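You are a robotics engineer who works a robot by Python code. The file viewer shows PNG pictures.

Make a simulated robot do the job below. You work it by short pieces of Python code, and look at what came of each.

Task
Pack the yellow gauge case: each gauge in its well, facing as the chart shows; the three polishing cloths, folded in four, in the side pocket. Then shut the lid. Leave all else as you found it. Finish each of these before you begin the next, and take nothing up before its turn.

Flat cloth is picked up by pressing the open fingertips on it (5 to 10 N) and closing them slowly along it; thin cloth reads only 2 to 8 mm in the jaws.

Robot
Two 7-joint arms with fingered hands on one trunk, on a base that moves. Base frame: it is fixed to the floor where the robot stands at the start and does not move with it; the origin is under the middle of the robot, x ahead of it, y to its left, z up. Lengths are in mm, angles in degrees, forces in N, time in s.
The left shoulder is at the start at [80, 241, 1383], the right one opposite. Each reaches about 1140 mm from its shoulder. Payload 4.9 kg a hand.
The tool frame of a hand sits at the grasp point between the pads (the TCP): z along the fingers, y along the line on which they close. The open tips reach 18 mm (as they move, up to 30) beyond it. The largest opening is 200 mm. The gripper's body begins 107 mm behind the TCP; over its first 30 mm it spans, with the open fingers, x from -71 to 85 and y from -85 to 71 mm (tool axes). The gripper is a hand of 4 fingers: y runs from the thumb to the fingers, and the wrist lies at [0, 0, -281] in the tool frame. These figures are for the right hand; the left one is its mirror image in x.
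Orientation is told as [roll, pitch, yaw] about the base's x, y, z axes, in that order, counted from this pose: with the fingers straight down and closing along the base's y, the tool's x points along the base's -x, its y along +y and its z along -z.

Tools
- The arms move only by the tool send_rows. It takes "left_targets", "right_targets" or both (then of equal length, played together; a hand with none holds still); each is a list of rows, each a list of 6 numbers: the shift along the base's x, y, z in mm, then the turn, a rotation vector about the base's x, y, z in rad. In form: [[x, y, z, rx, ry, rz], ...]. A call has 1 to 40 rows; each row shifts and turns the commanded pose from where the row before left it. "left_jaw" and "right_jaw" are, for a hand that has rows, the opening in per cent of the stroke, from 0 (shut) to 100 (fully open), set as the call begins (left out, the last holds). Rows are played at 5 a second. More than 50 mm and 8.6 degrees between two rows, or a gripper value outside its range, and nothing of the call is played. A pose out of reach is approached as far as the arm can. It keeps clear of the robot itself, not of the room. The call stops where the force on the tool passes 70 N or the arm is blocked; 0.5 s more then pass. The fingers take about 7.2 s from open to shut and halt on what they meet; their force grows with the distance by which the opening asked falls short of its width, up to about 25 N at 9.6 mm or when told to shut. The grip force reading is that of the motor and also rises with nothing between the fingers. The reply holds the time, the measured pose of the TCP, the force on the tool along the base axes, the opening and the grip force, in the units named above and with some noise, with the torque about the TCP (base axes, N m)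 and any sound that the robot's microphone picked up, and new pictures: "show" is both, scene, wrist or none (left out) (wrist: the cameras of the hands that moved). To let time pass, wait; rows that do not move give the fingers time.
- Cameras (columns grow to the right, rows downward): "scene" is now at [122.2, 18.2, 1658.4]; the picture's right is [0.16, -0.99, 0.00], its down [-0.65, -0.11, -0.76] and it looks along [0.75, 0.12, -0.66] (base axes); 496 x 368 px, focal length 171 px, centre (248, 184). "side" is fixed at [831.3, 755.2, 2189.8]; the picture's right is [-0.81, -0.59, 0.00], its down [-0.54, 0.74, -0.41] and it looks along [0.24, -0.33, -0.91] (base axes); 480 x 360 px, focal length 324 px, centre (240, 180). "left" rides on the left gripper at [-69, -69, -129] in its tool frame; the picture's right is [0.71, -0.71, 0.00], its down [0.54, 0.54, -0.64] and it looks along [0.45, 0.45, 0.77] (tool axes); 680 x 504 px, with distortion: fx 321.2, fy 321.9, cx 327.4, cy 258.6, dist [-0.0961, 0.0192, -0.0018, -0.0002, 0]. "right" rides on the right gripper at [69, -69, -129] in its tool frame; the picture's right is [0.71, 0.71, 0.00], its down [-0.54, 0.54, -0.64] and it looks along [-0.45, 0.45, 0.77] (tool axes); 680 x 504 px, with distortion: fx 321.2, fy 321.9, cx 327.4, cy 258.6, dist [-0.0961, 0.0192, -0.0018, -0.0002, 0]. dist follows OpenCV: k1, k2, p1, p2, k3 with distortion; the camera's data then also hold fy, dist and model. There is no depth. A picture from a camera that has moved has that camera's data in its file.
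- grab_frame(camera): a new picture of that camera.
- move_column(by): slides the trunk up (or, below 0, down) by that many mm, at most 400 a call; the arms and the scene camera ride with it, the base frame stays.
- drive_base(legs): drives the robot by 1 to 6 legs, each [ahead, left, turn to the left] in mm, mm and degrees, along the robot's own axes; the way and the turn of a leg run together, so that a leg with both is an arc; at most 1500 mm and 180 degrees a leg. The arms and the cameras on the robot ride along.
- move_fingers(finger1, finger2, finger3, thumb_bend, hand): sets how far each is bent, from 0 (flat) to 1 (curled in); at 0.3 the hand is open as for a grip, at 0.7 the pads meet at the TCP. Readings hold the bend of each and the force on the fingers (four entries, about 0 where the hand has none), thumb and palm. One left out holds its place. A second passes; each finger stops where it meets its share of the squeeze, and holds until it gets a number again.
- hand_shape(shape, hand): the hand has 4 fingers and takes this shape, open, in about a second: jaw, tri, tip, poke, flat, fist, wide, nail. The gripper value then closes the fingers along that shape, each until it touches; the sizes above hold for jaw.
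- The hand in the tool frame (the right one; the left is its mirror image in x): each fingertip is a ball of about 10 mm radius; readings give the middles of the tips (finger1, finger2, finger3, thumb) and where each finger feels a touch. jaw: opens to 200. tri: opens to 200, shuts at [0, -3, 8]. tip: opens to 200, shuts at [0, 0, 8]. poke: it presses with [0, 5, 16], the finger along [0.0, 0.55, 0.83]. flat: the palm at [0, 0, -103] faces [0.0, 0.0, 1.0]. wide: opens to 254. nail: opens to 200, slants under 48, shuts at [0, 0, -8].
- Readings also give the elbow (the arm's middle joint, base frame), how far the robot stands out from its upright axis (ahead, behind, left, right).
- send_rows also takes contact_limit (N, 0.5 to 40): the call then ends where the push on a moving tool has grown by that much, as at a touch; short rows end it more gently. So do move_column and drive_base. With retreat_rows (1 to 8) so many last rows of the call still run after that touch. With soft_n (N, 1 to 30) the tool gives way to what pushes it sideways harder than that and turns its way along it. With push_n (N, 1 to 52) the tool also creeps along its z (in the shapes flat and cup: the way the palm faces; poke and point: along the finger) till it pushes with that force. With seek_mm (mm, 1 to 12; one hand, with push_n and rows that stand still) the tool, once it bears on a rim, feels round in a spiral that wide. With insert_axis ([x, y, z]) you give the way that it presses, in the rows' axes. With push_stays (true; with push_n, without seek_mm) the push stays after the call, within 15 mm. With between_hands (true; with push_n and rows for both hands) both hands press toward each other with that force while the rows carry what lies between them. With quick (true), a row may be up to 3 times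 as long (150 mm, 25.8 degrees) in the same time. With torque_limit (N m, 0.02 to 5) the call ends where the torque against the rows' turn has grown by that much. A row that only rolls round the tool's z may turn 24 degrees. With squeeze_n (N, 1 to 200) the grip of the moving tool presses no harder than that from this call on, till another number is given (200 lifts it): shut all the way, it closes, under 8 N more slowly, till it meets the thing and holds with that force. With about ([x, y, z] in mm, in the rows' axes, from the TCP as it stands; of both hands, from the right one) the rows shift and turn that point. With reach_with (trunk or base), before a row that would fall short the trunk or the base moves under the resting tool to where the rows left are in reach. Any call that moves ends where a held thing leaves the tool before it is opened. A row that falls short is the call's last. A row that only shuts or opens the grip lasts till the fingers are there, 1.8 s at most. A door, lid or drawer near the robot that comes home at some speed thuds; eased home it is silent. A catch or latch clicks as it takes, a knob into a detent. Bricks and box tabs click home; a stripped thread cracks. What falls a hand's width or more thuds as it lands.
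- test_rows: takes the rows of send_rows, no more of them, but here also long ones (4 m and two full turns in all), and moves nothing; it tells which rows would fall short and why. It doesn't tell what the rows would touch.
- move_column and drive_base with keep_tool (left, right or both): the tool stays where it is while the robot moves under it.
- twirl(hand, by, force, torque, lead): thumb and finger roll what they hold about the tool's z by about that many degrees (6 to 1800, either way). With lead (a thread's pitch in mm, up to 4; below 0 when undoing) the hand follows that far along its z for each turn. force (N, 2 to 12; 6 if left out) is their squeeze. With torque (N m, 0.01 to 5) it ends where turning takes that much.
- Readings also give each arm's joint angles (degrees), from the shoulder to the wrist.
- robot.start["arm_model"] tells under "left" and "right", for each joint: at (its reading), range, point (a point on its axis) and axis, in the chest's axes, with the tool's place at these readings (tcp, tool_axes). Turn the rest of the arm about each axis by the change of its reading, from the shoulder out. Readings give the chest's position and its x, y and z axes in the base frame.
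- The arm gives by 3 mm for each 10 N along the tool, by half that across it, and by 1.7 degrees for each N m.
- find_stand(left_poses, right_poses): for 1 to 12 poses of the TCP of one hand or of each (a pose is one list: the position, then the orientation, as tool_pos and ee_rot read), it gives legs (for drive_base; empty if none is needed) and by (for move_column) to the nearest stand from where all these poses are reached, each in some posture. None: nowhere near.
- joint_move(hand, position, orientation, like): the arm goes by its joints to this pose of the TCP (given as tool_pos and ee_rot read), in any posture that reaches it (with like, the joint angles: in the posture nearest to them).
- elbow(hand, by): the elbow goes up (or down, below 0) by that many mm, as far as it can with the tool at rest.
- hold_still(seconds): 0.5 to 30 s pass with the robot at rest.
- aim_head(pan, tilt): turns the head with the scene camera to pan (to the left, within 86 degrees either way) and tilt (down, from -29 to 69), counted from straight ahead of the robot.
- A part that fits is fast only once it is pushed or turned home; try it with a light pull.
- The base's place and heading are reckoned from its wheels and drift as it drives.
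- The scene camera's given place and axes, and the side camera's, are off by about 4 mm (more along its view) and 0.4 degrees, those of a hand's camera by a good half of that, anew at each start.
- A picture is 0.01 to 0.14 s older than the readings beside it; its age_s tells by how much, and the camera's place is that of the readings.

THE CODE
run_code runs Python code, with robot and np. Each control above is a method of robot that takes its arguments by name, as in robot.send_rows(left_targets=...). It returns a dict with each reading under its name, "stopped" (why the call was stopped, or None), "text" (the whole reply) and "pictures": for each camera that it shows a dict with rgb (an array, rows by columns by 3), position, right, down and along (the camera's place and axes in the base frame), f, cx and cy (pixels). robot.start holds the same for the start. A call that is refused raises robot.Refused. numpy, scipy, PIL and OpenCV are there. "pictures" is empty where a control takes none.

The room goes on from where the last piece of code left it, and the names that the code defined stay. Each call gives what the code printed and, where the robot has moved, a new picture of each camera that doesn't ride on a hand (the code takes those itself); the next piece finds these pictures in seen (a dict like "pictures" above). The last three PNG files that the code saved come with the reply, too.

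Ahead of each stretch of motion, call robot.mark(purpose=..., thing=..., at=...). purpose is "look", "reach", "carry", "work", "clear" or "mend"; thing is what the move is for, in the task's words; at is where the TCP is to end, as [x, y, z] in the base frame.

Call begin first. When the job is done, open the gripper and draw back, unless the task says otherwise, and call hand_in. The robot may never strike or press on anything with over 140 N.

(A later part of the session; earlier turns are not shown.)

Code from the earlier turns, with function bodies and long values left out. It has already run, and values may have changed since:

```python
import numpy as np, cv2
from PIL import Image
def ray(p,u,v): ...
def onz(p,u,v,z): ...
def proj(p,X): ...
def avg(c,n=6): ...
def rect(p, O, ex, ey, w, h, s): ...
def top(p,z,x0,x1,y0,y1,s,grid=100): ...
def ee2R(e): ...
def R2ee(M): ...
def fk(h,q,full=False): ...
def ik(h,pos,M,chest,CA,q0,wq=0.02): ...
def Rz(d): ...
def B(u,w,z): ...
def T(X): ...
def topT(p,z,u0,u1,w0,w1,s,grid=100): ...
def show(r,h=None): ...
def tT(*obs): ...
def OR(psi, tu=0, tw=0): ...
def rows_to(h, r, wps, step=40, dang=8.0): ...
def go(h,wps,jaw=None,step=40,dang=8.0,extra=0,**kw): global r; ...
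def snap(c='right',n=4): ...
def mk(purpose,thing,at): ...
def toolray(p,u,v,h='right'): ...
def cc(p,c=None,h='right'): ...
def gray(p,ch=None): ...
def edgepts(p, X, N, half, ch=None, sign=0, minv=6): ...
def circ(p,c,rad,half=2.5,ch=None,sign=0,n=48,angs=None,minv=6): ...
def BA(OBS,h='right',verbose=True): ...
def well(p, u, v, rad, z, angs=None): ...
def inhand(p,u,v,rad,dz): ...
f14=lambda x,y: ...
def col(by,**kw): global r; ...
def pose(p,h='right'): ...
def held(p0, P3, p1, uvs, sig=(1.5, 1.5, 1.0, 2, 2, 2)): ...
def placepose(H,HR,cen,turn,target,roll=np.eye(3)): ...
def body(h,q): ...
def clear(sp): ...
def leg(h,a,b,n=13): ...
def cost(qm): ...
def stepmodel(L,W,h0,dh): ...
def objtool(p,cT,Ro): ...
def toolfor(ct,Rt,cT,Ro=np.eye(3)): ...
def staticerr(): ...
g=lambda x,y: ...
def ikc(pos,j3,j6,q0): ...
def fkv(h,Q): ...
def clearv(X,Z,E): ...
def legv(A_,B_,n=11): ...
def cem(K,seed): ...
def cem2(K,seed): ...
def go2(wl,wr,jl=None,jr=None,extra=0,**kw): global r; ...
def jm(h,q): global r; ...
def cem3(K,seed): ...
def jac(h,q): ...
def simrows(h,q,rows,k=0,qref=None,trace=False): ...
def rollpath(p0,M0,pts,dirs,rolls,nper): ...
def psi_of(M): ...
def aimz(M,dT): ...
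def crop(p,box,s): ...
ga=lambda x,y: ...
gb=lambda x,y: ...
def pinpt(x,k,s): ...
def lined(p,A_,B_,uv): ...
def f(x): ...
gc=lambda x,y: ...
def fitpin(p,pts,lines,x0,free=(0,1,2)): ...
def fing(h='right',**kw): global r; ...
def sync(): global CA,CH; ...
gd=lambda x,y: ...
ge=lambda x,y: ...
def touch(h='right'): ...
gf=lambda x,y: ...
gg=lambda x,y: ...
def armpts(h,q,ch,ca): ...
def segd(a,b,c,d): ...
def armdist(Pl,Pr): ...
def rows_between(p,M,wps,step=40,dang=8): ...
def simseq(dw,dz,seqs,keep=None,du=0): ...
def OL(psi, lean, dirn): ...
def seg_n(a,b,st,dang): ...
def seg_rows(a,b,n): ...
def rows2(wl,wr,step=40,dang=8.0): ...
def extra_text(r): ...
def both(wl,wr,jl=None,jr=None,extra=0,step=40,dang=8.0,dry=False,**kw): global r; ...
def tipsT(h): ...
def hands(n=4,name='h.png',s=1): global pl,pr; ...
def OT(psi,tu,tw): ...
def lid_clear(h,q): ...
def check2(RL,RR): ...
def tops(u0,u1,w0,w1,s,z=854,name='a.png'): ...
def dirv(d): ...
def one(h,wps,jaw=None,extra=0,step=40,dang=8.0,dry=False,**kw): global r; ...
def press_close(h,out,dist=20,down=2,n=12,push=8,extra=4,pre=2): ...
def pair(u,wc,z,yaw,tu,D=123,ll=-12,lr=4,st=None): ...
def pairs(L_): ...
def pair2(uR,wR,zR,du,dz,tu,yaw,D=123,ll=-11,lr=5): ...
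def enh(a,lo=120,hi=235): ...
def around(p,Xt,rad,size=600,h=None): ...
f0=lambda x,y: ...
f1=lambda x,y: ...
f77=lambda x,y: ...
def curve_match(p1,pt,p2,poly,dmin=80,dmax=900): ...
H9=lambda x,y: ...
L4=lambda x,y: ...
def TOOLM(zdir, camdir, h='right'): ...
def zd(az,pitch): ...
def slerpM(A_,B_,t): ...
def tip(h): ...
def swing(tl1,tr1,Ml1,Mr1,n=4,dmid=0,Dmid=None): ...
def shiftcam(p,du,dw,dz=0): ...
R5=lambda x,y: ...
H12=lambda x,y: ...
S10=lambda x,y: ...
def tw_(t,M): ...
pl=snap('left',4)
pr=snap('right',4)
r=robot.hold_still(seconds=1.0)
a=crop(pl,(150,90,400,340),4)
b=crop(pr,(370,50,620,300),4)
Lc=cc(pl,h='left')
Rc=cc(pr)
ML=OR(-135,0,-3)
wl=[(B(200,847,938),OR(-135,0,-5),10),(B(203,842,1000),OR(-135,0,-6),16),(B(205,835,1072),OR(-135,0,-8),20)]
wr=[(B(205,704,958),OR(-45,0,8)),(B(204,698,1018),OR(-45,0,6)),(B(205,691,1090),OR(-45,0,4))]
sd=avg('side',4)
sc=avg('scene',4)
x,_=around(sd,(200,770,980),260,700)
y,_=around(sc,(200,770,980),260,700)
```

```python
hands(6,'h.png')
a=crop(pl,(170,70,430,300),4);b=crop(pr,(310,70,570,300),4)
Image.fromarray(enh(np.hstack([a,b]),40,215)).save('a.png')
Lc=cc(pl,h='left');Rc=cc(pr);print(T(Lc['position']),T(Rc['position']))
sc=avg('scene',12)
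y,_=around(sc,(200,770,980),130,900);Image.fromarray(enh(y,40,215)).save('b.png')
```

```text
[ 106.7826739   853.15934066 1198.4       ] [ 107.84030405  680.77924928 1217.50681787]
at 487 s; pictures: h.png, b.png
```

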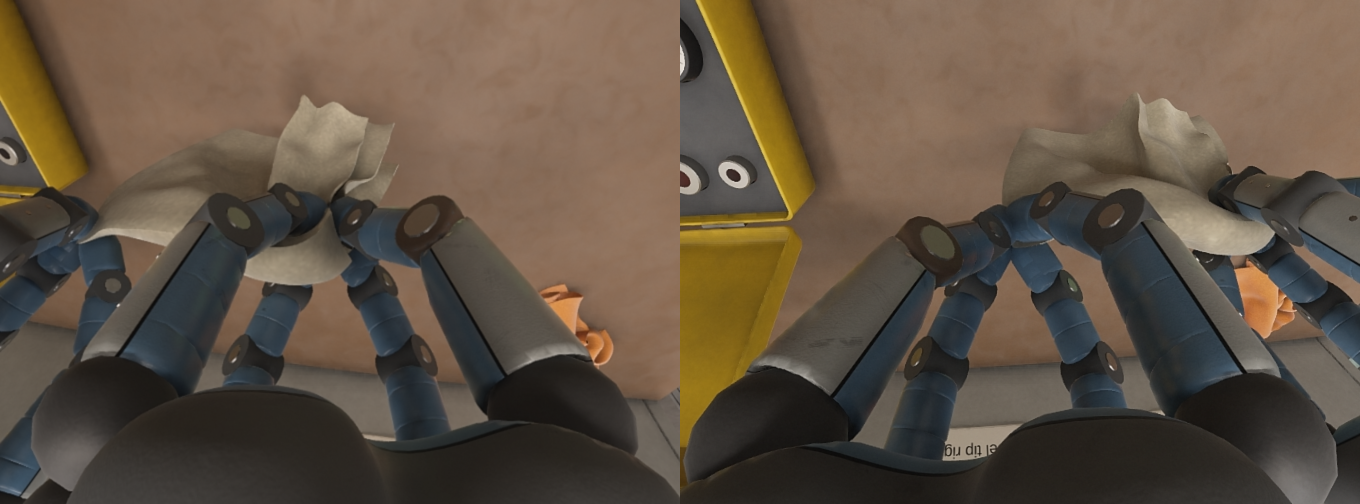

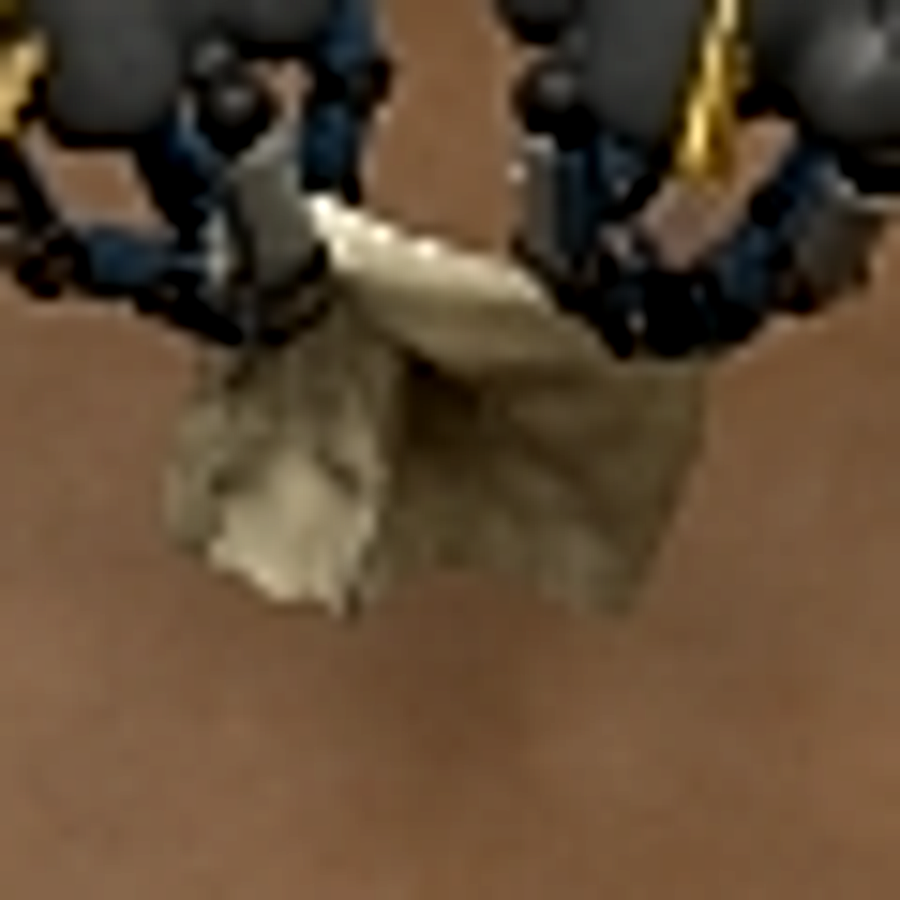

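```python
Image.fromarray(enh(np.hstack([a,b]),40,215)).save('c.png')
print(tT((Lc,303,95),(Rc,458,93)),tT((Lc,338,103),(Rc,485,99)),tT((Lc,368,118),(Rc,510,115)),tT((Lc,240,129),(Rc,350,127)))
for uv in [(394,123),(397,164)]:
    print(uv,[T(onz(Lc,*uv,z)).round() for z in (900,920,940,960)])
print(tT((Lc,394,123),(Rc,520,118)),tT((Lc,397,164),(Rc,546,152)))
```

```text
(array([161.7, 802.3, 957.8]), [0.1, 0.1]) (array([166.5, 827.2, 956. ]), [0.4, 0.4]) (array([175.9, 849.3, 961.6]), [0.9, 0.9]) (array([206. , 726.5, 899.9]), [1.0, 1.0])
(394, 123) [array([196., 872., 900.]), array([190., 871., 920.]), array([184., 869., 940.]), array([178., 868., 960.])]
(397, 164) [array([234., 879., 900.]), array([226., 877., 920.]), array([217., 876., 940.]), array([209., 874., 960.])]
(array([182.3, 868.8, 948. ]), [0.6, 0.6]) (array([196.1, 871.3, 990.9]), [0.5, 0.5])
at 487 s; pictures: none, as the robot has not moved
```

```python
a=crop(pl,(170,70,430,300),3);b=crop(pr,(310,70,570,300),3)
Image.fromarray(enh(np.hstack([a,b]),30,200)).save('a.png')
import os;print(os.getcwd(),os.listdir('.'))
```

```text
/workdir/runs/start0 ['now.json', '.link', 'r.png', 'scene_c.png', '.new', 'a.png', 'h1.png', '.mark', 'c.png', 'h.png', 'scene.png', '.shown', 'l.png', 'printed.txt', 'left.png', 'pics', 'side_c.png', 'side.png', 'b.png', 'right.png']
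at 487 s; pictures: a.png
```

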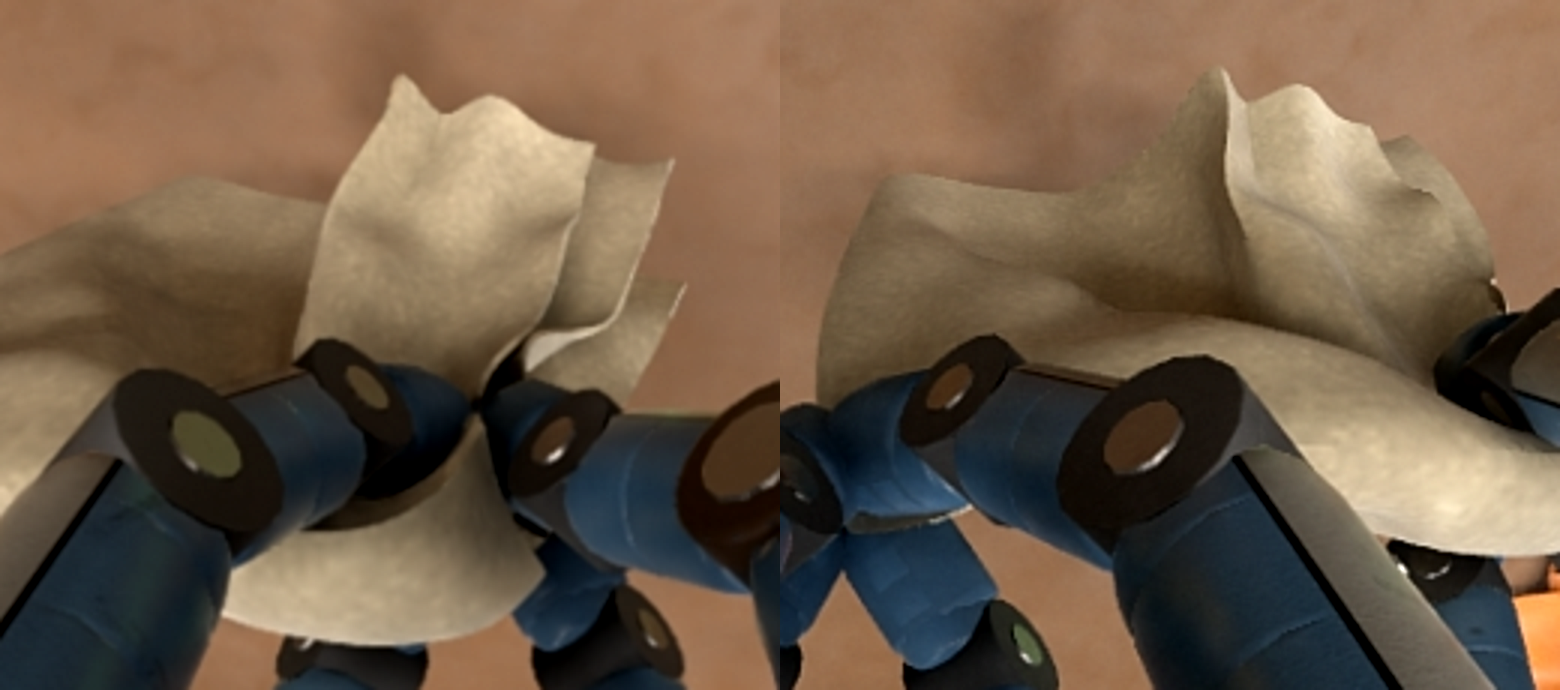

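```python
p0=np.array(r['left_tool_pos']);M=ee2R(r['left_ee_rot'])
for uv in [(236,216),(291,199)]:
    o,d=ray(Lc,*uv);o=M.T@(o-p0);d=M.T@d
    for y in (-10,-13):
        print(uv,(o+d*(y-o[1])/d[1]).round(1))
for uv in [(420,217),(352,217)]:
    o,d=ray(Lc,*uv);o=M.T@(o-p0);d=M.T@d
    for x in (-10,-13):
        print(uv,(o+d*(x-o[0])/d[0]).round(1))
sd=avg('side',8);sc=avg('scene',8)
Image.fromarray(np.hstack([topT(shiftcam(sd,-7,-14),862,0,320,-30,300,2.2,50),topT(shiftcam(sc,7,0),862,0,320,-30,300,2.2,50)])).save('a.png')
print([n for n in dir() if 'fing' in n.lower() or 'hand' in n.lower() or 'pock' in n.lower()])
```

```text
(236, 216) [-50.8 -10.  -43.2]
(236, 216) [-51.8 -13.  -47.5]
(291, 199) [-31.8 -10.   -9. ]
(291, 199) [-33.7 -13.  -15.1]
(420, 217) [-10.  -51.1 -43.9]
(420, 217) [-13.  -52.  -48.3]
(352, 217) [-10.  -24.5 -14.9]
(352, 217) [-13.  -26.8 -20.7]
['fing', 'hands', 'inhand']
at 487 s; pictures: a.png
```

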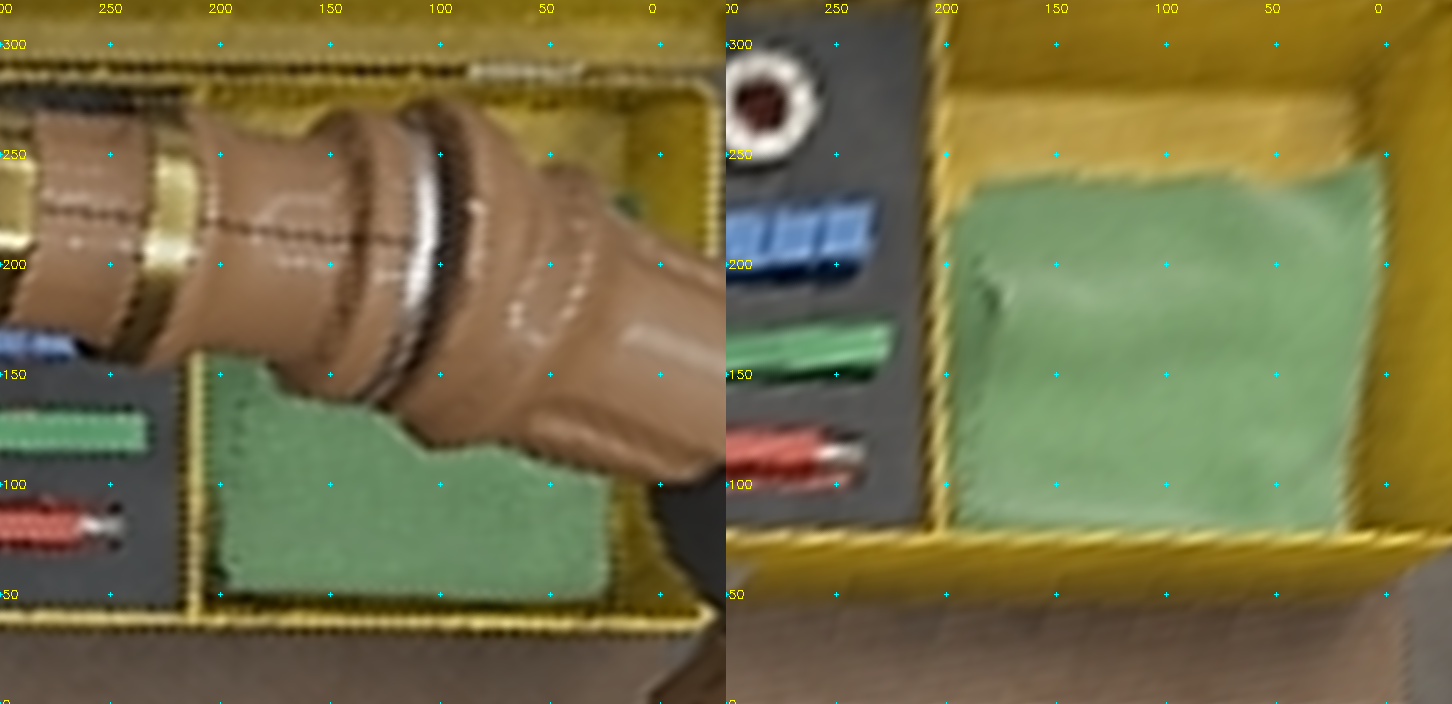

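```python
def fingpts(p,M,op=0):
    # spheres (T frame) of the four fingers: tip, distal joint, mid joint, base
    rt=10+op;rd=28+op*0.8;rm=51+op*0.6;zd_=-15-op*0.1;zm=-45-op*0.25
    ch=np.array([[rt,8,10],[rd,zd_,12],[rm,zm,14],[53,-110,16]]);out=[]
    for a,b in zip(ch[:-1],ch[1:]):
        for t in np.linspace(0,1,5):
            x=a+(b-a)*t
            for c,s in [(1,0),(0,1),(-1,0),(0,-1)]: out.append([*T(p+M@[x[0]*c,x[0]*s,x[1]]),x[2]])
    return np.array(out)
BOXES={'front':([40,5,850],[47,476,920]),'right':([40,5,850],[285,11,920]),'part':([40,230,850],[285,476,920]),'gauges':([60,255,850],[270,470,928]),'back':([275,5,850],[290,476,925])}
def wallclear(p,M,op=0):
    P=fingpts(p,M,op);res={}
    for k,(lo,hi) in BOXES.items():
        d=np.linalg.norm(np.maximum(np.maximum(np.array(lo)-P[:,:3],P[:,:3]-np.array(hi)),0),axis=1)-P[:,3];res[k]=round(d.min())
    res['zmin']=round((P[:,2]-P[:,3]).min());return res
D=147
path=[pair2(205,640,1122,0,-48,4,0,D=D,ll=-9,lr=5),pair2(205,400,1130,0,-54,12,0,D=D,ll=-9,lr=5),pair2(215,130,1130,0,-54,20,0,D=D,ll=-8,lr=6),pair2(238,52,1118,0,-54,25,0,D=D,ll=-7,lr=7),pair2(258,46,1085,0,-54,28,0,D=D,ll=-6,lr=8)]
wl,wr=pairs(path)
wl[0]=wl[0]+(25,);wl[3]=wl[3]+(25,);wl[4]=wl[4]+(15,)
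both(wl,wr,dry=True)
for x,y in zip(wl,wr):print(T(x[0]).round(),T(y[0]).round())
```

```text
rows 24 min d 167 end L [ -26.   88. -103.   62.   65.  -73.   50.] R [ 89.  86. -93. 108.  84. -59. -26.] J4 range 62.0 120.0 104.0 126.0
lid L [304, 288, 272, 242, 213, 185, 160, 136, 117, 102, 91, 89, 88, 88, 87, 87, 87, 81, 76, 70, 65, 56, 48, 41]
lid R [173, 163, 154, 133, 117, 106, 101, 101, 103, 104, 104, 104, 103, 103, 102, 102, 102, 96, 91, 85, 80, 71, 63, 55]
['every row is in reach']
[ 205.  779. 1074.] [ 205.  640. 1122.]
[ 205.  537. 1076.] [ 205.  400. 1130.]
[ 215.  267. 1076.] [ 215.  130. 1130.]
[ 238.  189. 1064.] [ 238.   52. 1118.]
[ 258.  183. 1031.] [ 258.   46. 1085.]
at 487 s; pictures: scene, side
```

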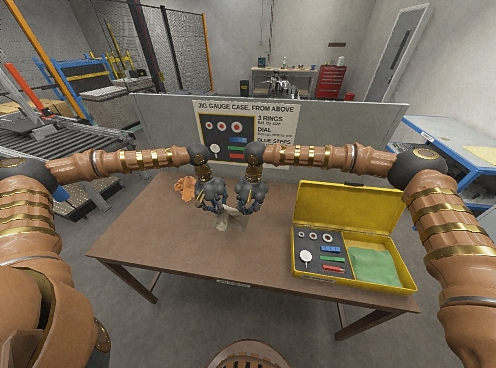

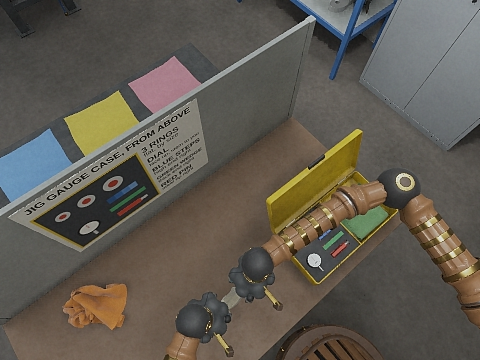

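```python
mk('carry','cream polishing cloth',wr[-1][0])
both(wl,wr,extra=3)
hands(4,'h.png')
Lc=cc(pl,h='left');Rc=cc(pr);print(T(Lc['position']),T(Rc['position']))
```

```text
t 492.8 stopped None
left T [ 257.9  183.7 1030.5] rot [24.3, 15.3, -146.2] F [-0.4, 0.2, -1.1] open 2.6 grip 25.3 q [-24.6, 88.4, -102.4, 62.8, 65.0, -72.8, 49.7]
right T [ 257.2   45.4 1083.2] rot [25.8, -13.5, -62.4] F [1.0, -1.3, -2.4] open 0.0 grip 24.8 q [89.0, 86.2, -93.4, 108.4, 83.3, -59.0, -25.3]
   left ff [0.1, 0.0, 0.0, 0.0, 0.0, 0.0] tips [[-13.6, 0.4, 9.2], [2.6, 13.4, 9.5], [13.7, -0.1, 9.2], [0.6, -9.9, 8.8]]
   right ff [0.0, 0.0, 0.1, 0.0, 0.0, 0.0] tips [[11.9, -0.6, 6.5], [-0.4, 15.8, 7.7], [-11.3, 3.1, 9.6], [0.1, -5.5, 9.2]]
[ 111.41068478  192.96919266 1097.6       ] [ 110.76793215   29.82633668 1150.44063415]
at 493 s; pictures: scene, side, h.png
```

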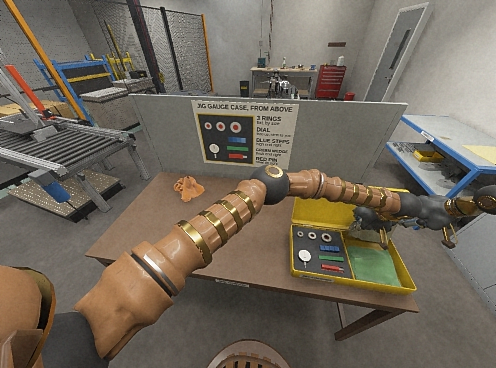

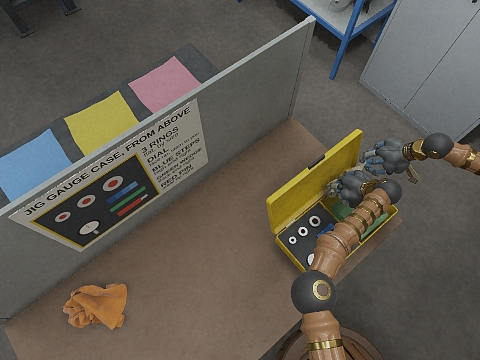

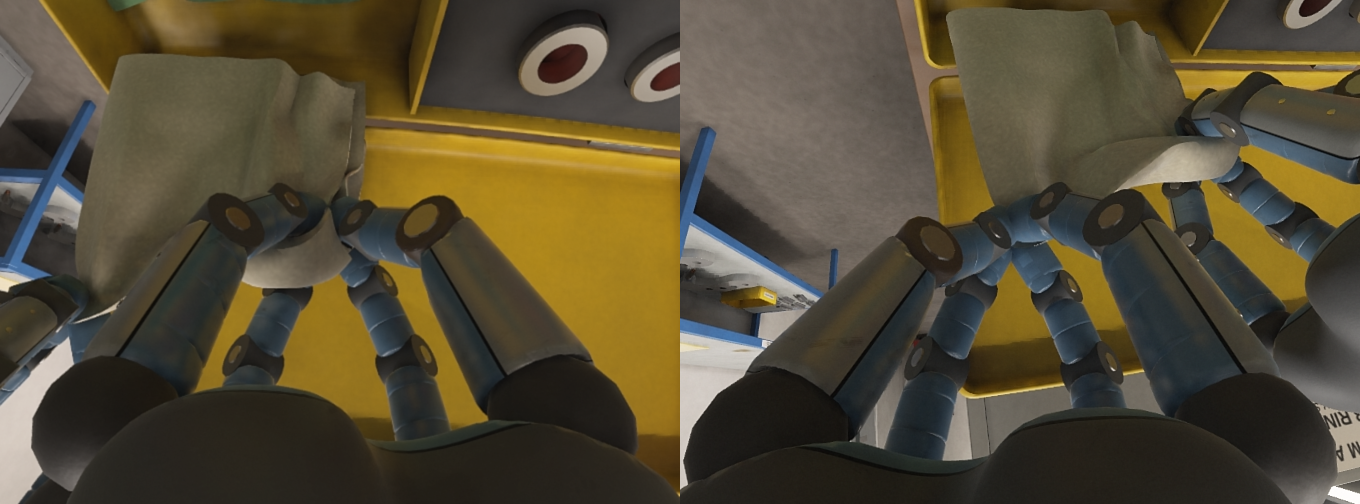

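```python
hands(6,'h.png');Lc=cc(pl,h='left');Rc=cc(pr)
a=crop(pl,(90,0,440,220),3);b=crop(pr,(230,0,580,220),3)
Image.fromarray(enh(np.vstack([a,b]),20,170)).save('a.png')
for n_,l_,r_ in [('crease',(120,56),(268,11)),('bulge',(282,60),(425,11)),('b2',(318,73),(453,21)),('top corner',(354,88),(470,33)),('inner',(365,83),(477,36)),('part',(416,114),(514,56))]:
    print(n_,tT((Lc,*l_),(Rc,*r_)))
```

```text
crease (array([245.9,  26.8, 904.4]), [1.4, 1.4])
bulge (array([246.7, 142.3, 908.4]), [1.0, 1.0])
b2 (array([252.2, 165.7, 912.1]), [1.2, 1.2])
top corner (array([267. , 189. , 905.3]), [2.1, 2.1])
inner (array([268.4, 197. , 902.1]), [0.6, 0.6])
part (array([280.9, 234.7, 913.1]), [0.9, 0.9])
at 493 s; pictures: h.png, a.png
```

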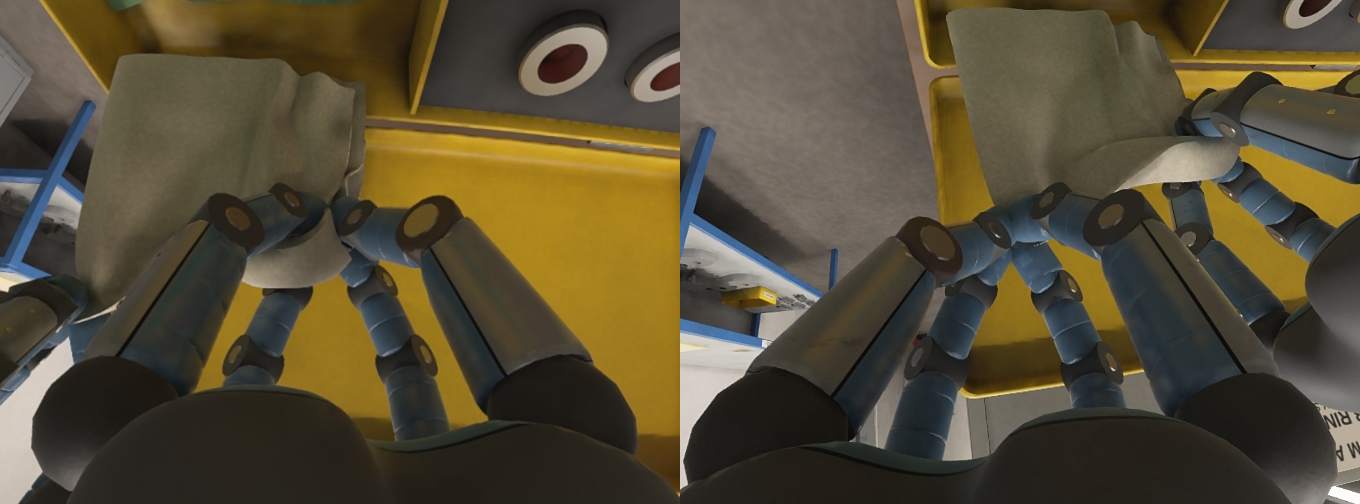

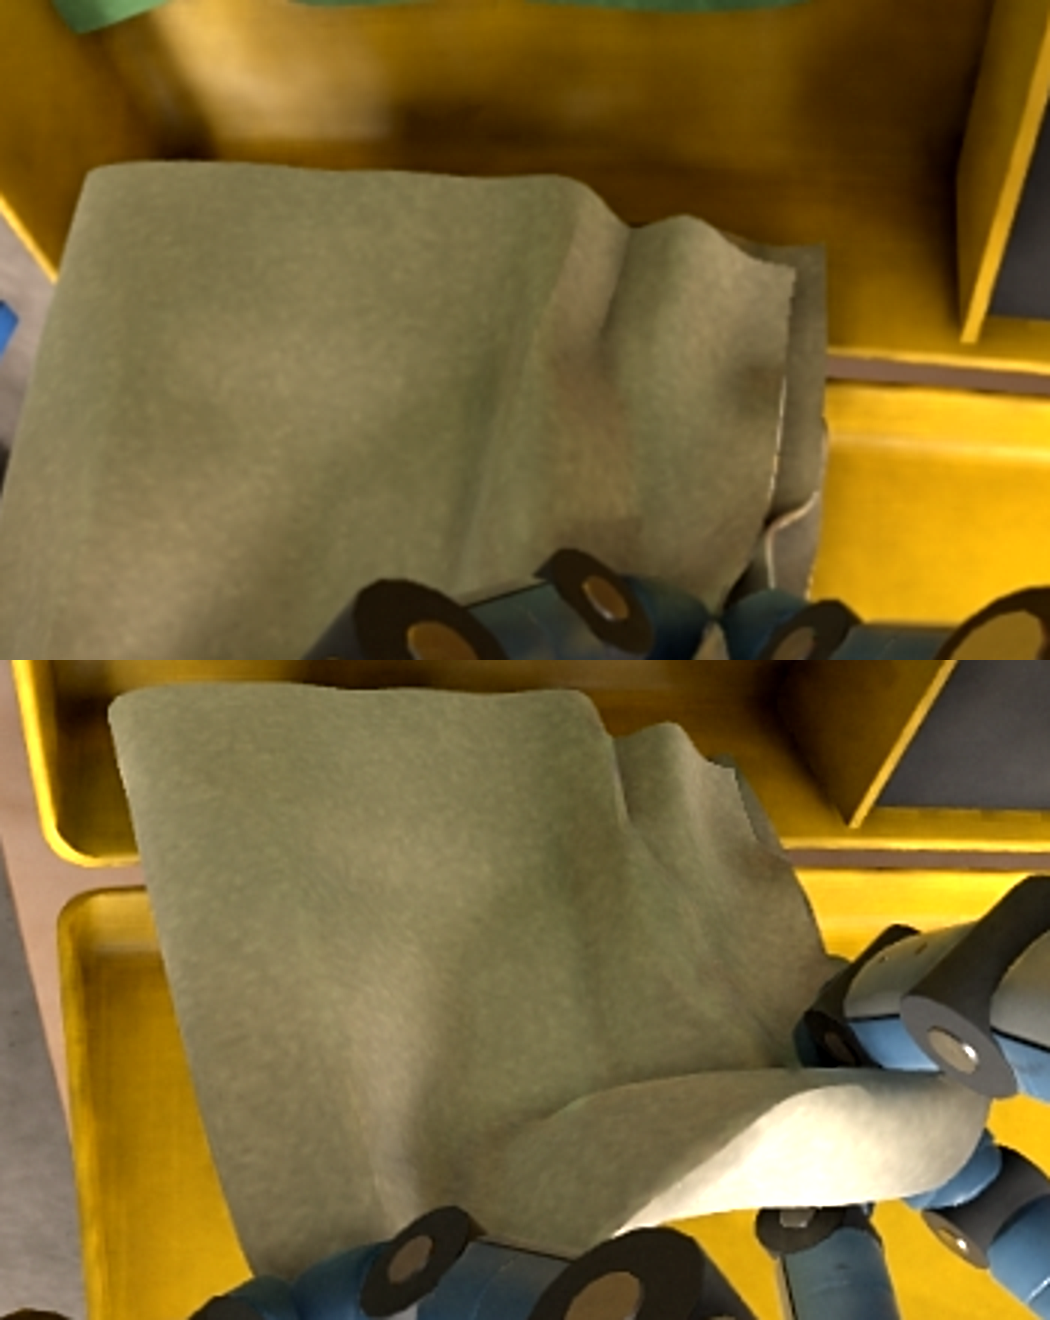

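```python
def flap(th,k,tu,ll,lr,u0=262,z0=856,LL=120,LR=172,wL=181,wR=47,st=None):
    a=np.radians(th);d=np.array([-np.sin(a),0,np.cos(a)])
    sl=(1-k)*LR
    x=tw_(np.array([u0,wL,z0])+d*(LL-sl*0.85),OR(-135,tu,ll));y=tw_(np.array([u0,wR,z0])+d*(LR-sl),OR(-45,tu,lr))
    return (x+(st,),y) if st else (x,y)
print(tip('left'),tip('right'))
P=[flap(-3,0.98,30,-6,8,wL=182,st=13),flap(12,0.91,32,-6,8,st=13),flap(28,0.91,32,-5,8,wL=180,st=14),flap(45,0.94,30,-4,9,wL=179,st=14),flap(59,0.975,27,-3,10,wL=178,st=12),flap(68,1.0,24,-2,10,wL=177,st=9)]
wl,wr=pairs(P)
for x,y in zip(wl,wr):print(T(x[0]).round(),T(y[0]).round(),round(np.linalg.norm(x[0]-y[0])),wallclear(*x[:2]),wallclear(*y[:2]))
both(wl,wr,dry=True)
```

```text
[ 262.21740008  181.81861779 1023.10083478] [ 262.21130519   47.20323006 1077.13761194]
[264. 183. 981.] [ 266.   46. 1032.] 146 {'front': 166, 'right': 149, 'part': 54, 'gauges': 62, 'back': 36, 'zmin': 960} {'front': 196, 'right': 95, 'part': 191, 'gauges': 206, 'back': 86, 'zmin': 1011}
[235. 182. 968.] [ 225.   46. 1017.] 145 {'front': 133, 'right': 141, 'part': 44, 'gauges': 51, 'back': 39, 'zmin': 947} {'front': 153, 'right': 80, 'part': 181, 'gauges': 196, 'back': 86, 'zmin': 995}
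[207. 181. 958.] [ 184.   46. 1002.] 144 {'front': 104, 'right': 135, 'part': 36, 'gauges': 44, 'back': 55, 'zmin': 937} {'front': 113, 'right': 66, 'part': 172, 'gauges': 189, 'back': 99, 'zmin': 980}
[179. 180. 942.] [143.  46. 978.] 143 {'front': 75, 'right': 128, 'part': 26, 'gauges': 36, 'back': 77, 'zmin': 922} {'front': 71, 'right': 45, 'part': 161, 'gauges': 180, 'back': 121, 'zmin': 957}
[158. 178. 924.] [114.  45. 950.] 143 {'front': 50, 'right': 122, 'part': 14, 'gauges': 29, 'back': 95, 'zmin': 903} {'front': 36, 'right': 21, 'part': 152, 'gauges': 173, 'back': 142, 'zmin': 929}
[147. 177. 909.] [ 99.  45. 929.] 142 {'front': 37, 'right': 119, 'part': 7, 'gauges': 27, 'back': 103, 'zmin': 889} {'front': 12, 'right': 5, 'part': 146, 'gauges': 170, 'back': 153, 'zmin': 907}
rows 24 min d 159 end L [ -30.   81. -106.   65.   63.  -74.   59.] R [ 106.   79. -110.  118.   74.  -52.  -31.] J4 range 60.0 68.0 107.0 119.0
lid L [36, 30, 25, 21, 18, 25, 32, 37, 42, 48, 53, 59, 65, 71, 76, 82, 88, 92, 95, 98, 101, 102, 104, 105]
lid R [50, 45, 40, 36, 33, 44, 51, 59, 68, 76, 85, 94, 103, 110, 117, 124, 131, 136, 141, 146, 151, 153, 155, 157]
['every row is in reach']
at 493 s; pictures: scene, side
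```

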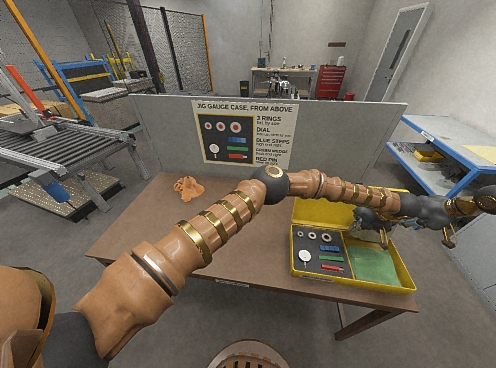

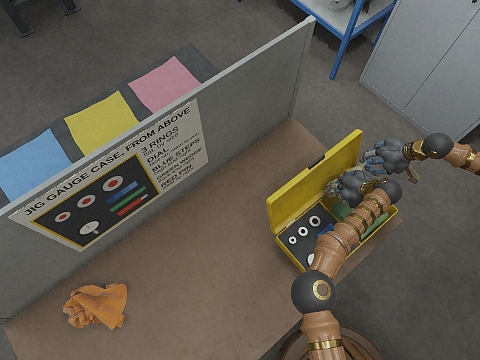

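```python
P=[flap(-3,0.98,34,-6,8,wL=182,st=13),flap(12,0.91,34,-6,8,st=13),flap(28,0.91,32,-5,8,wL=181,st=14),flap(45,0.94,30,-4,8,wL=180,wR=48,st=14),flap(59,0.975,27,-4,8,wL=179,wR=49,st=12)]
wl,wr=pairs(P)
mk('carry','cream polishing cloth',B(99,47,931))
both(wl,wr,extra=1)
hands(4,'h.png');Lc=cc(pl,h='left');Rc=cc(pr);tops(20,320,-20,280,2,z=866)
```

```text
t 497.9 stopped None
left T [158.7 181.  923.5] rot [22.3, 16.0, -146.1] F [-0.3, 0.6, -1.0] open 2.6 grip 25.0 q [-28.2, 81.4, -105.8, 68.1, 59.1, -74.2, 61.6]
right T [113.3  46.6 948.9] rot [25.0, -12.6, -62.2] F [2.7, 0.3, -1.6] open 0.0 grip 24.7 q [106.2, 78.6, -108.0, 120.2, 70.7, -52.7, -27.9]
   left ff [0.0, 0.0, 0.0, 0.0, 0.0, 0.1] tips [[-13.6, 0.4, 9.2], [2.6, 13.4, 9.5], [13.7, -0.1, 9.2], [0.6, -9.9, 8.8]]
   right ff [0.0, 0.0, 0.0, 0.1, 0.0, 0.0] tips [[11.9, -0.6, 6.5], [-0.4, 15.8, 7.7], [-11.3, 3.1, 9.6], [0.1, -5.5, 9.2]]
at 498 s; pictures: scene, side, h.png, a.png
```

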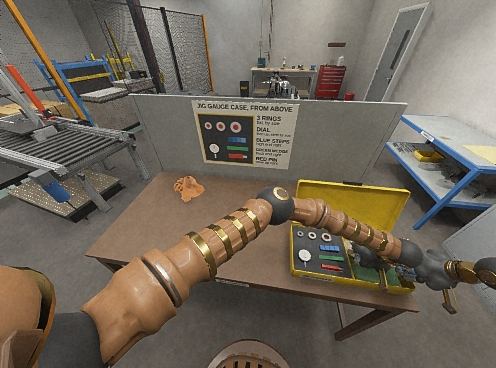

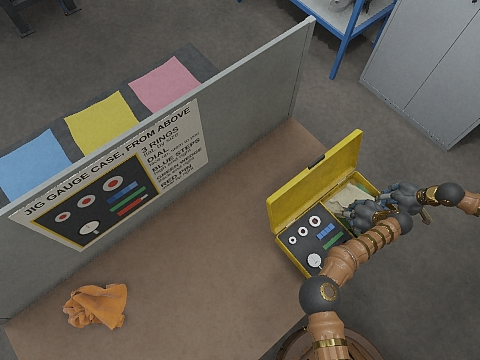

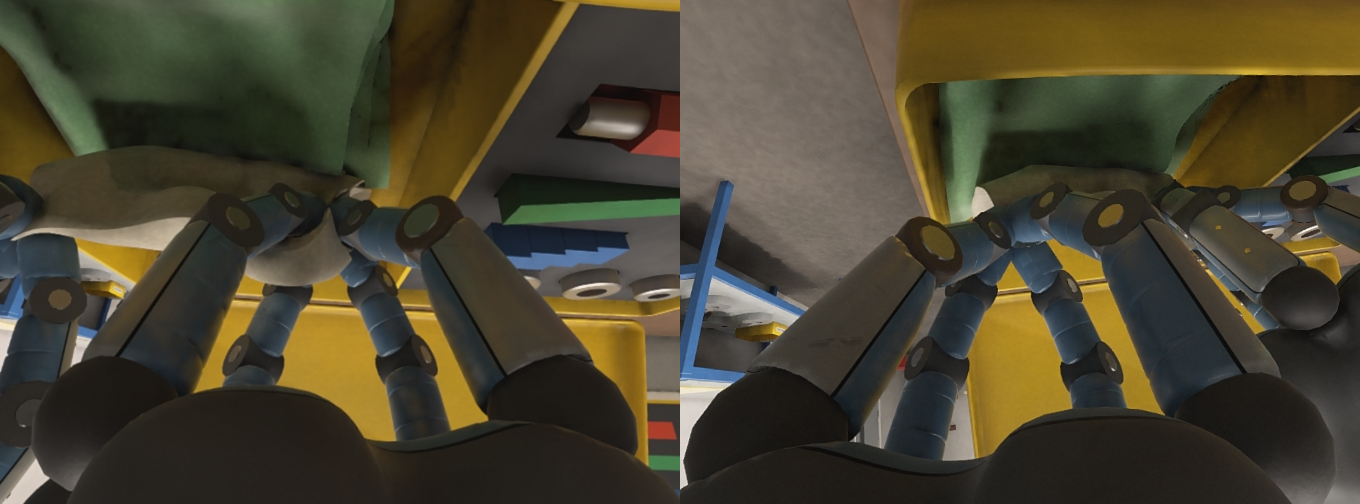

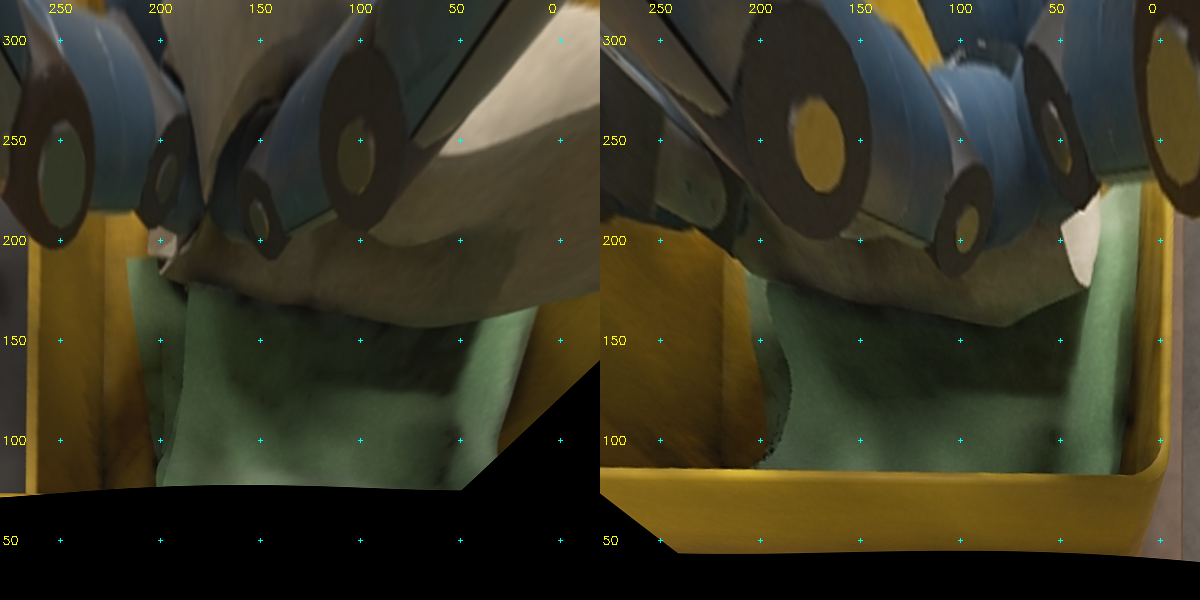

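```python
sd=avg('side',10)
x,_=around(sd,(190,120,880),140,800)
Image.fromarray(np.hstack([x,np.array(Image.fromarray(topT(shiftcam(sd,-7,-14),866,0,320,-30,290,2.5,50)))])).save('a.png')
```

```text
at 498 s; pictures: a.png
```

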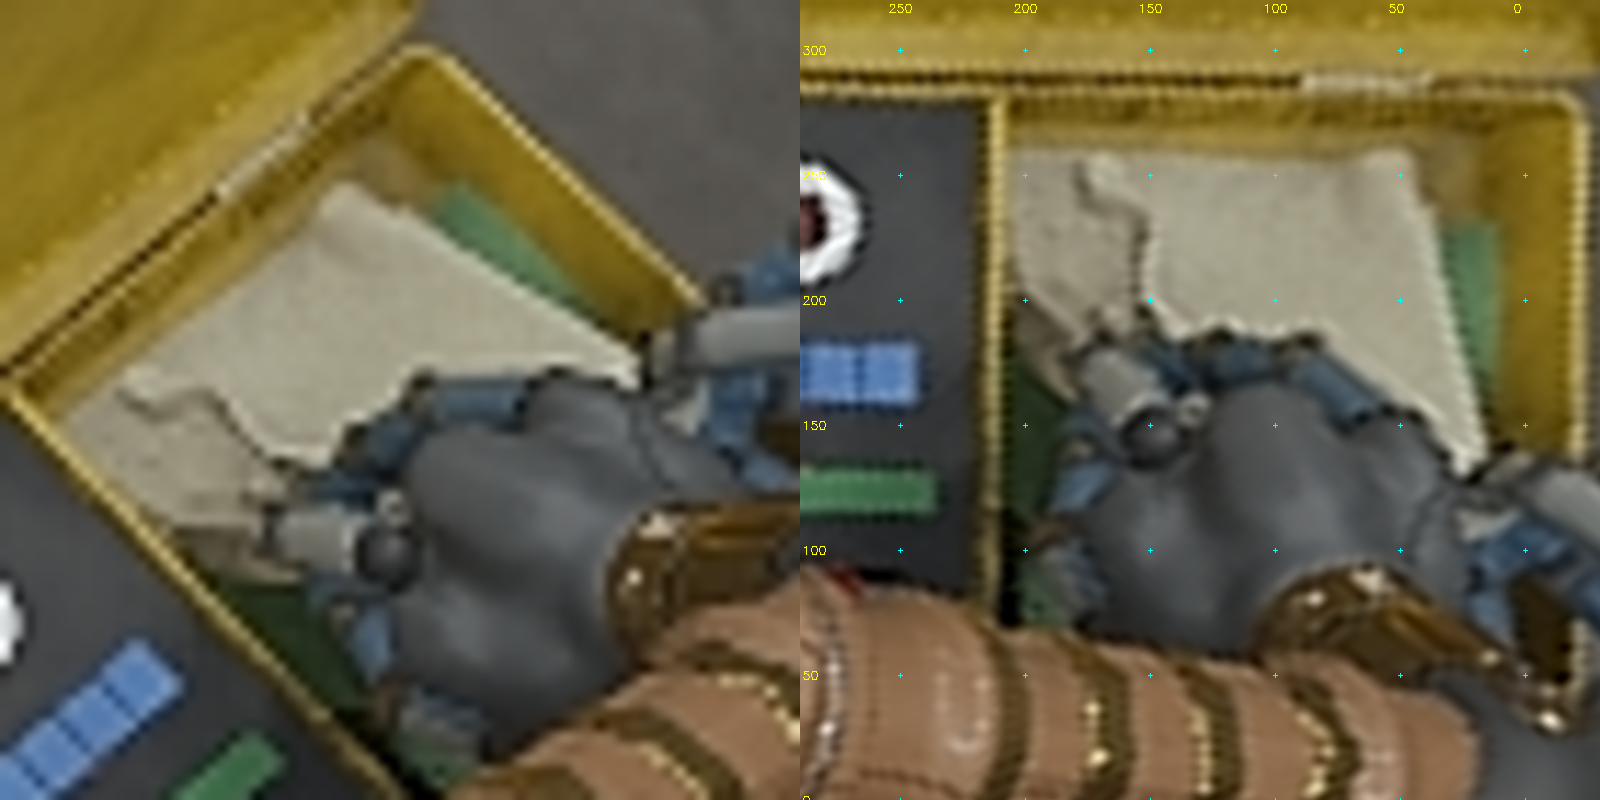

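```python
x1=tw_((148,180,903),OR(-135,26,-3))+(8,);y1=tw_((101,50,927),OR(-45,20,8))
x2=tw_((135,178,896),OR(-135,25,-3))+(6,);y2=tw_((89,51,917),OR(-45,12,7))
for x,y in [(x1,y1),(x2,y2)]:print(T(x[0]).round(),T(y[0]).round(),round(np.linalg.norm(x[0]-y[0])),wallclear(*x[:2]),wallclear(*y[:2]))
both([x1,x2],[y1,y2],dry=True)
for t,tu,op in [((135,174,898),22,12),((118,170,910),14,24),((105,172,925),10,30)]:
    x=tw_(t,OR(-135,tu,-3));print(t,wallclear(*x,op=op))
```

```text
[144. 180. 911.] [ 98.  49. 935.] 142 {'front': 33, 'right': 122, 'part': 4, 'gauges': 23, 'back': 108, 'zmin': 890} {'front': 20, 'right': 14, 'part': 145, 'gauges': 167, 'back': 153, 'zmin': 915}
[131. 178. 904.] [ 87.  50. 926.] 138 {'front': 20, 'right': 120, 'part': 2, 'gauges': 25, 'back': 119, 'zmin': 884} {'front': 11, 'right': 10, 'part': 142, 'gauges': 165, 'back': 154, 'zmin': 906}
rows 6 min d 149 end L [ -30.   80. -106.   68.   60.  -75.   62.] R [  99.   83. -110.  116.   77.  -63.  -26.] J4 range 68.0 68.0 116.0 120.0
lid L [103, 106, 109, 112, 116, 119]
lid R [152, 153, 155, 155, 156, 156]
['every row is in reach']
(135, 174, 898) {'front': 18, 'right': 112, 'part': 4, 'gauges': 24, 'back': 112, 'zmin': 882}
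(118, 170, 910) {'front': 17, 'right': 108, 'part': 13, 'gauges': 31, 'back': 120, 'zmin': 894}
(105, 172, 925) {'front': 15, 'right': 115, 'part': 16, 'gauges': 35, 'back': 130, 'zmin': 910}
at 498 s; pictures: scene, side
```

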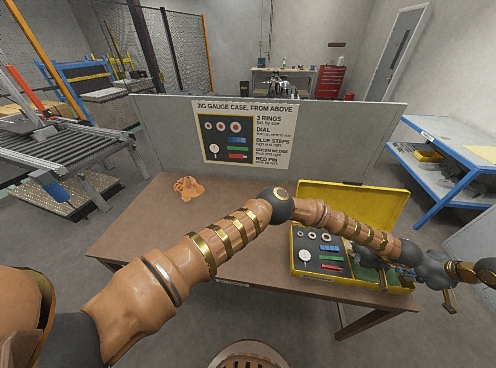

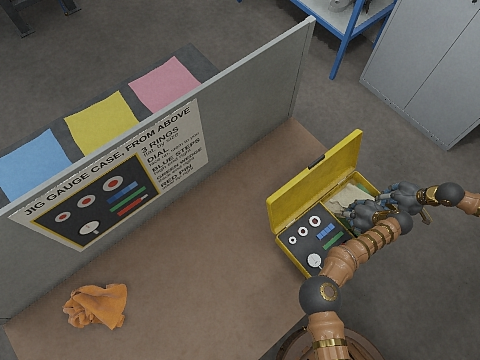

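```python
x1=tw_((148,180,904),OR(-135,26,-4))+(8,);y1=tw_((101,50,928),OR(-45,20,9))
x2=tw_((135,178,898),OR(-135,25,-4))+(6,);y2=tw_((89,52,919),OR(-45,12,11))
mk('carry','cream polishing cloth',y2[0])
both([x1,x2],[y1,y2])
mk('clear','cream polishing cloth',B(104,176,930))
w_=[tw_((133,176,900),OR(-135,23,-4))+(1.3,),tw_((118,174,909),OR(-135,16,-5))+(4,),tw_((104,175,922),OR(-135,11,-6))+(4.5,)]
for x,op in zip(w_,(12,24,28)):print(wallclear(*x[:2],op=op))
one('left',w_,dry=True)
one('left',w_,jaw=28)
hands(4,'h.png');Lc=cc(pl,h='left');Rc=cc(pr)
```

```text
t 499.6 stopped None
left T [130.6 180.2 905.2] rot [20.8, 14.7, -146.9] F [-0.5, 1.1, -0.9] open 2.6 grip 25.1 q [-28.7, 80.3, -106.2, 69.4, 59.7, -73.8, 63.2]
right T [ 85.9  48.9 926.3] rot [16.3, -0.3, -59.4] F [1.7, -1.9, 0.0] open 0.0 grip 24.8 q [99.8, 82.2, -109.0, 114.2, 82.6, -61.7, -30.7]
   left ff [0.0, 0.1, 0.1, 0.0, 0.0, 0.1] tips [[-13.6, 0.4, 9.2], [2.6, 13.4, 9.5], [13.7, -0.1, 9.2], [0.6, -9.9, 8.8]]
   right ff [0.0, 0.0, 0.0, 0.0, 0.0, 0.0] tips [[11.9, -0.6, 6.5], [-0.4, 15.8, 7.7], [-11.3, 3.1, 9.6], [0.1, -5.5, 9.2]]
{'front': 16, 'right': 115, 'part': 2, 'gauges': 21, 'back': 115, 'zmin': 884}
{'front': 14, 'right': 113, 'part': 7, 'gauges': 23, 'back': 121, 'zmin': 891}
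{'front': 12, 'right': 120, 'part': 12, 'gauges': 29, 'back': 131, 'zmin': 905}
rows 13 min d 157 end L [-25.  80. -99.  70.  71. -74.  55.] R [ 100.   82. -109.  114.   83.  -62.  -31.] J4 range 68.0 70.0 114.0 114.0
lid L [120, 120, 120, 122, 124, 126, 128, 130, 132, 135, 137, 139, 142]
lid R [157, 157, 157, 157, 157, 157, 157, 157, 157, 157, 157, 157, 157]
['every row is in reach']
t 502.6 stopped None
left T [102.  177.1 930.8] rot [11.9, 3.5, -149.2] F [1.9, 0.2, -0.5] open 48.2 grip 0.7 q [-25.3, 80.0, -99.3, 69.7, 71.5, -73.4, 54.6]
   ff [0.0, 0.0, 0.1, 0.0, 0.0, 0.0] tips [[-34.6, 0.4, 7.9], [-0.1, 34.1, 7.7], [33.1, -0.7, 8.3], [0.4, -31.6, 7.5]] []
at 503 s; pictures: scene, side, h.png
```

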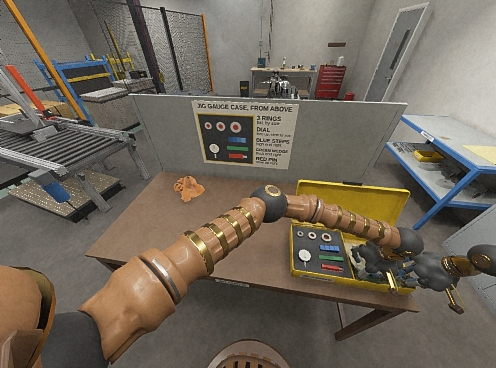

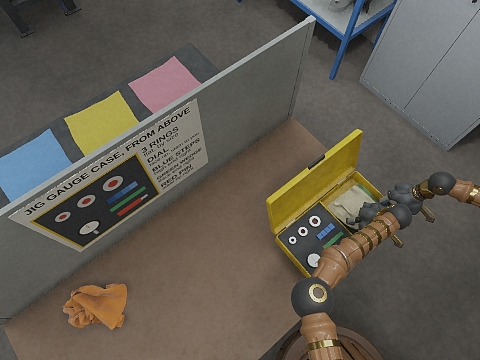

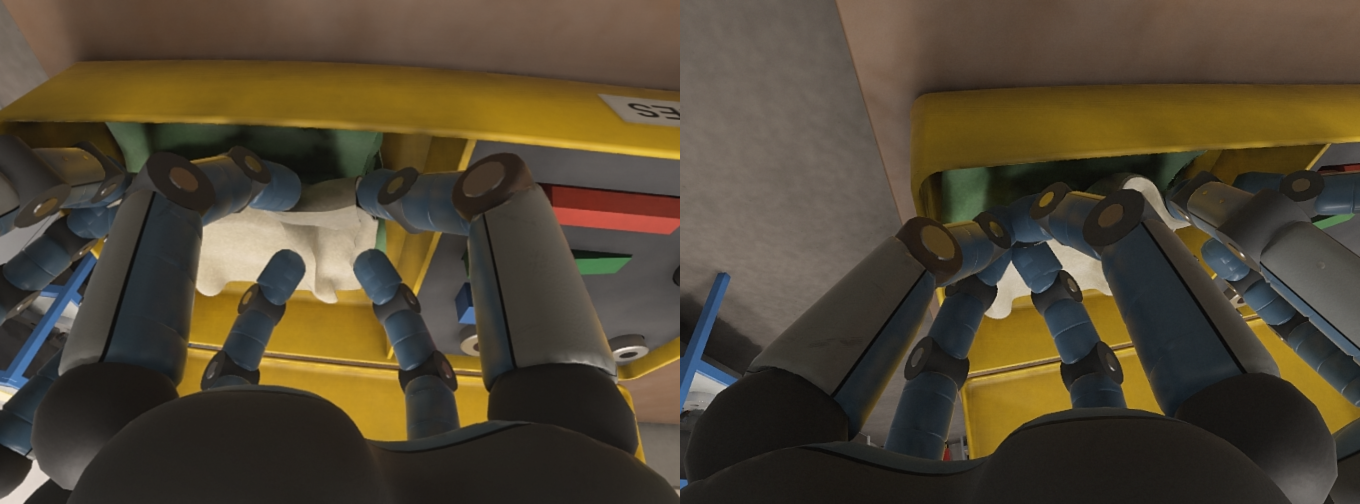

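```python
hands(6,'h.png');Lc=cc(pl,h='left');Rc=cc(pr)
a=crop(pl,(60,110,440,330),3);b=crop(pr,(230,110,610,330),3)
Image.fromarray(enh(np.vstack([a,b]),10,200)).save('a.png')
for uv in [(330,182),(355,178),(375,228),(330,302)]:
    print(uv,[T(onz(Lc,*uv,z)).round() for z in (866,880,895,910)])
```

```text
(330, 182) [array([114., 171., 866.]), array([103., 173., 880.]), array([ 92., 174., 895.]), array([ 80., 176., 910.])]
(355, 178) [array([110., 188., 866.]), array([ 99., 188., 880.]), array([ 88., 188., 895.]), array([ 77., 188., 910.])]
(375, 228) [array([154., 205., 866.]), array([140., 204., 880.]), array([125., 202., 895.]), array([110., 201., 910.])]
(330, 302) [array([264., 170., 866.]), array([241., 172., 880.]), array([217., 173., 895.]), array([192., 175., 910.])]
at 503 s; pictures: h.png, a.png
```

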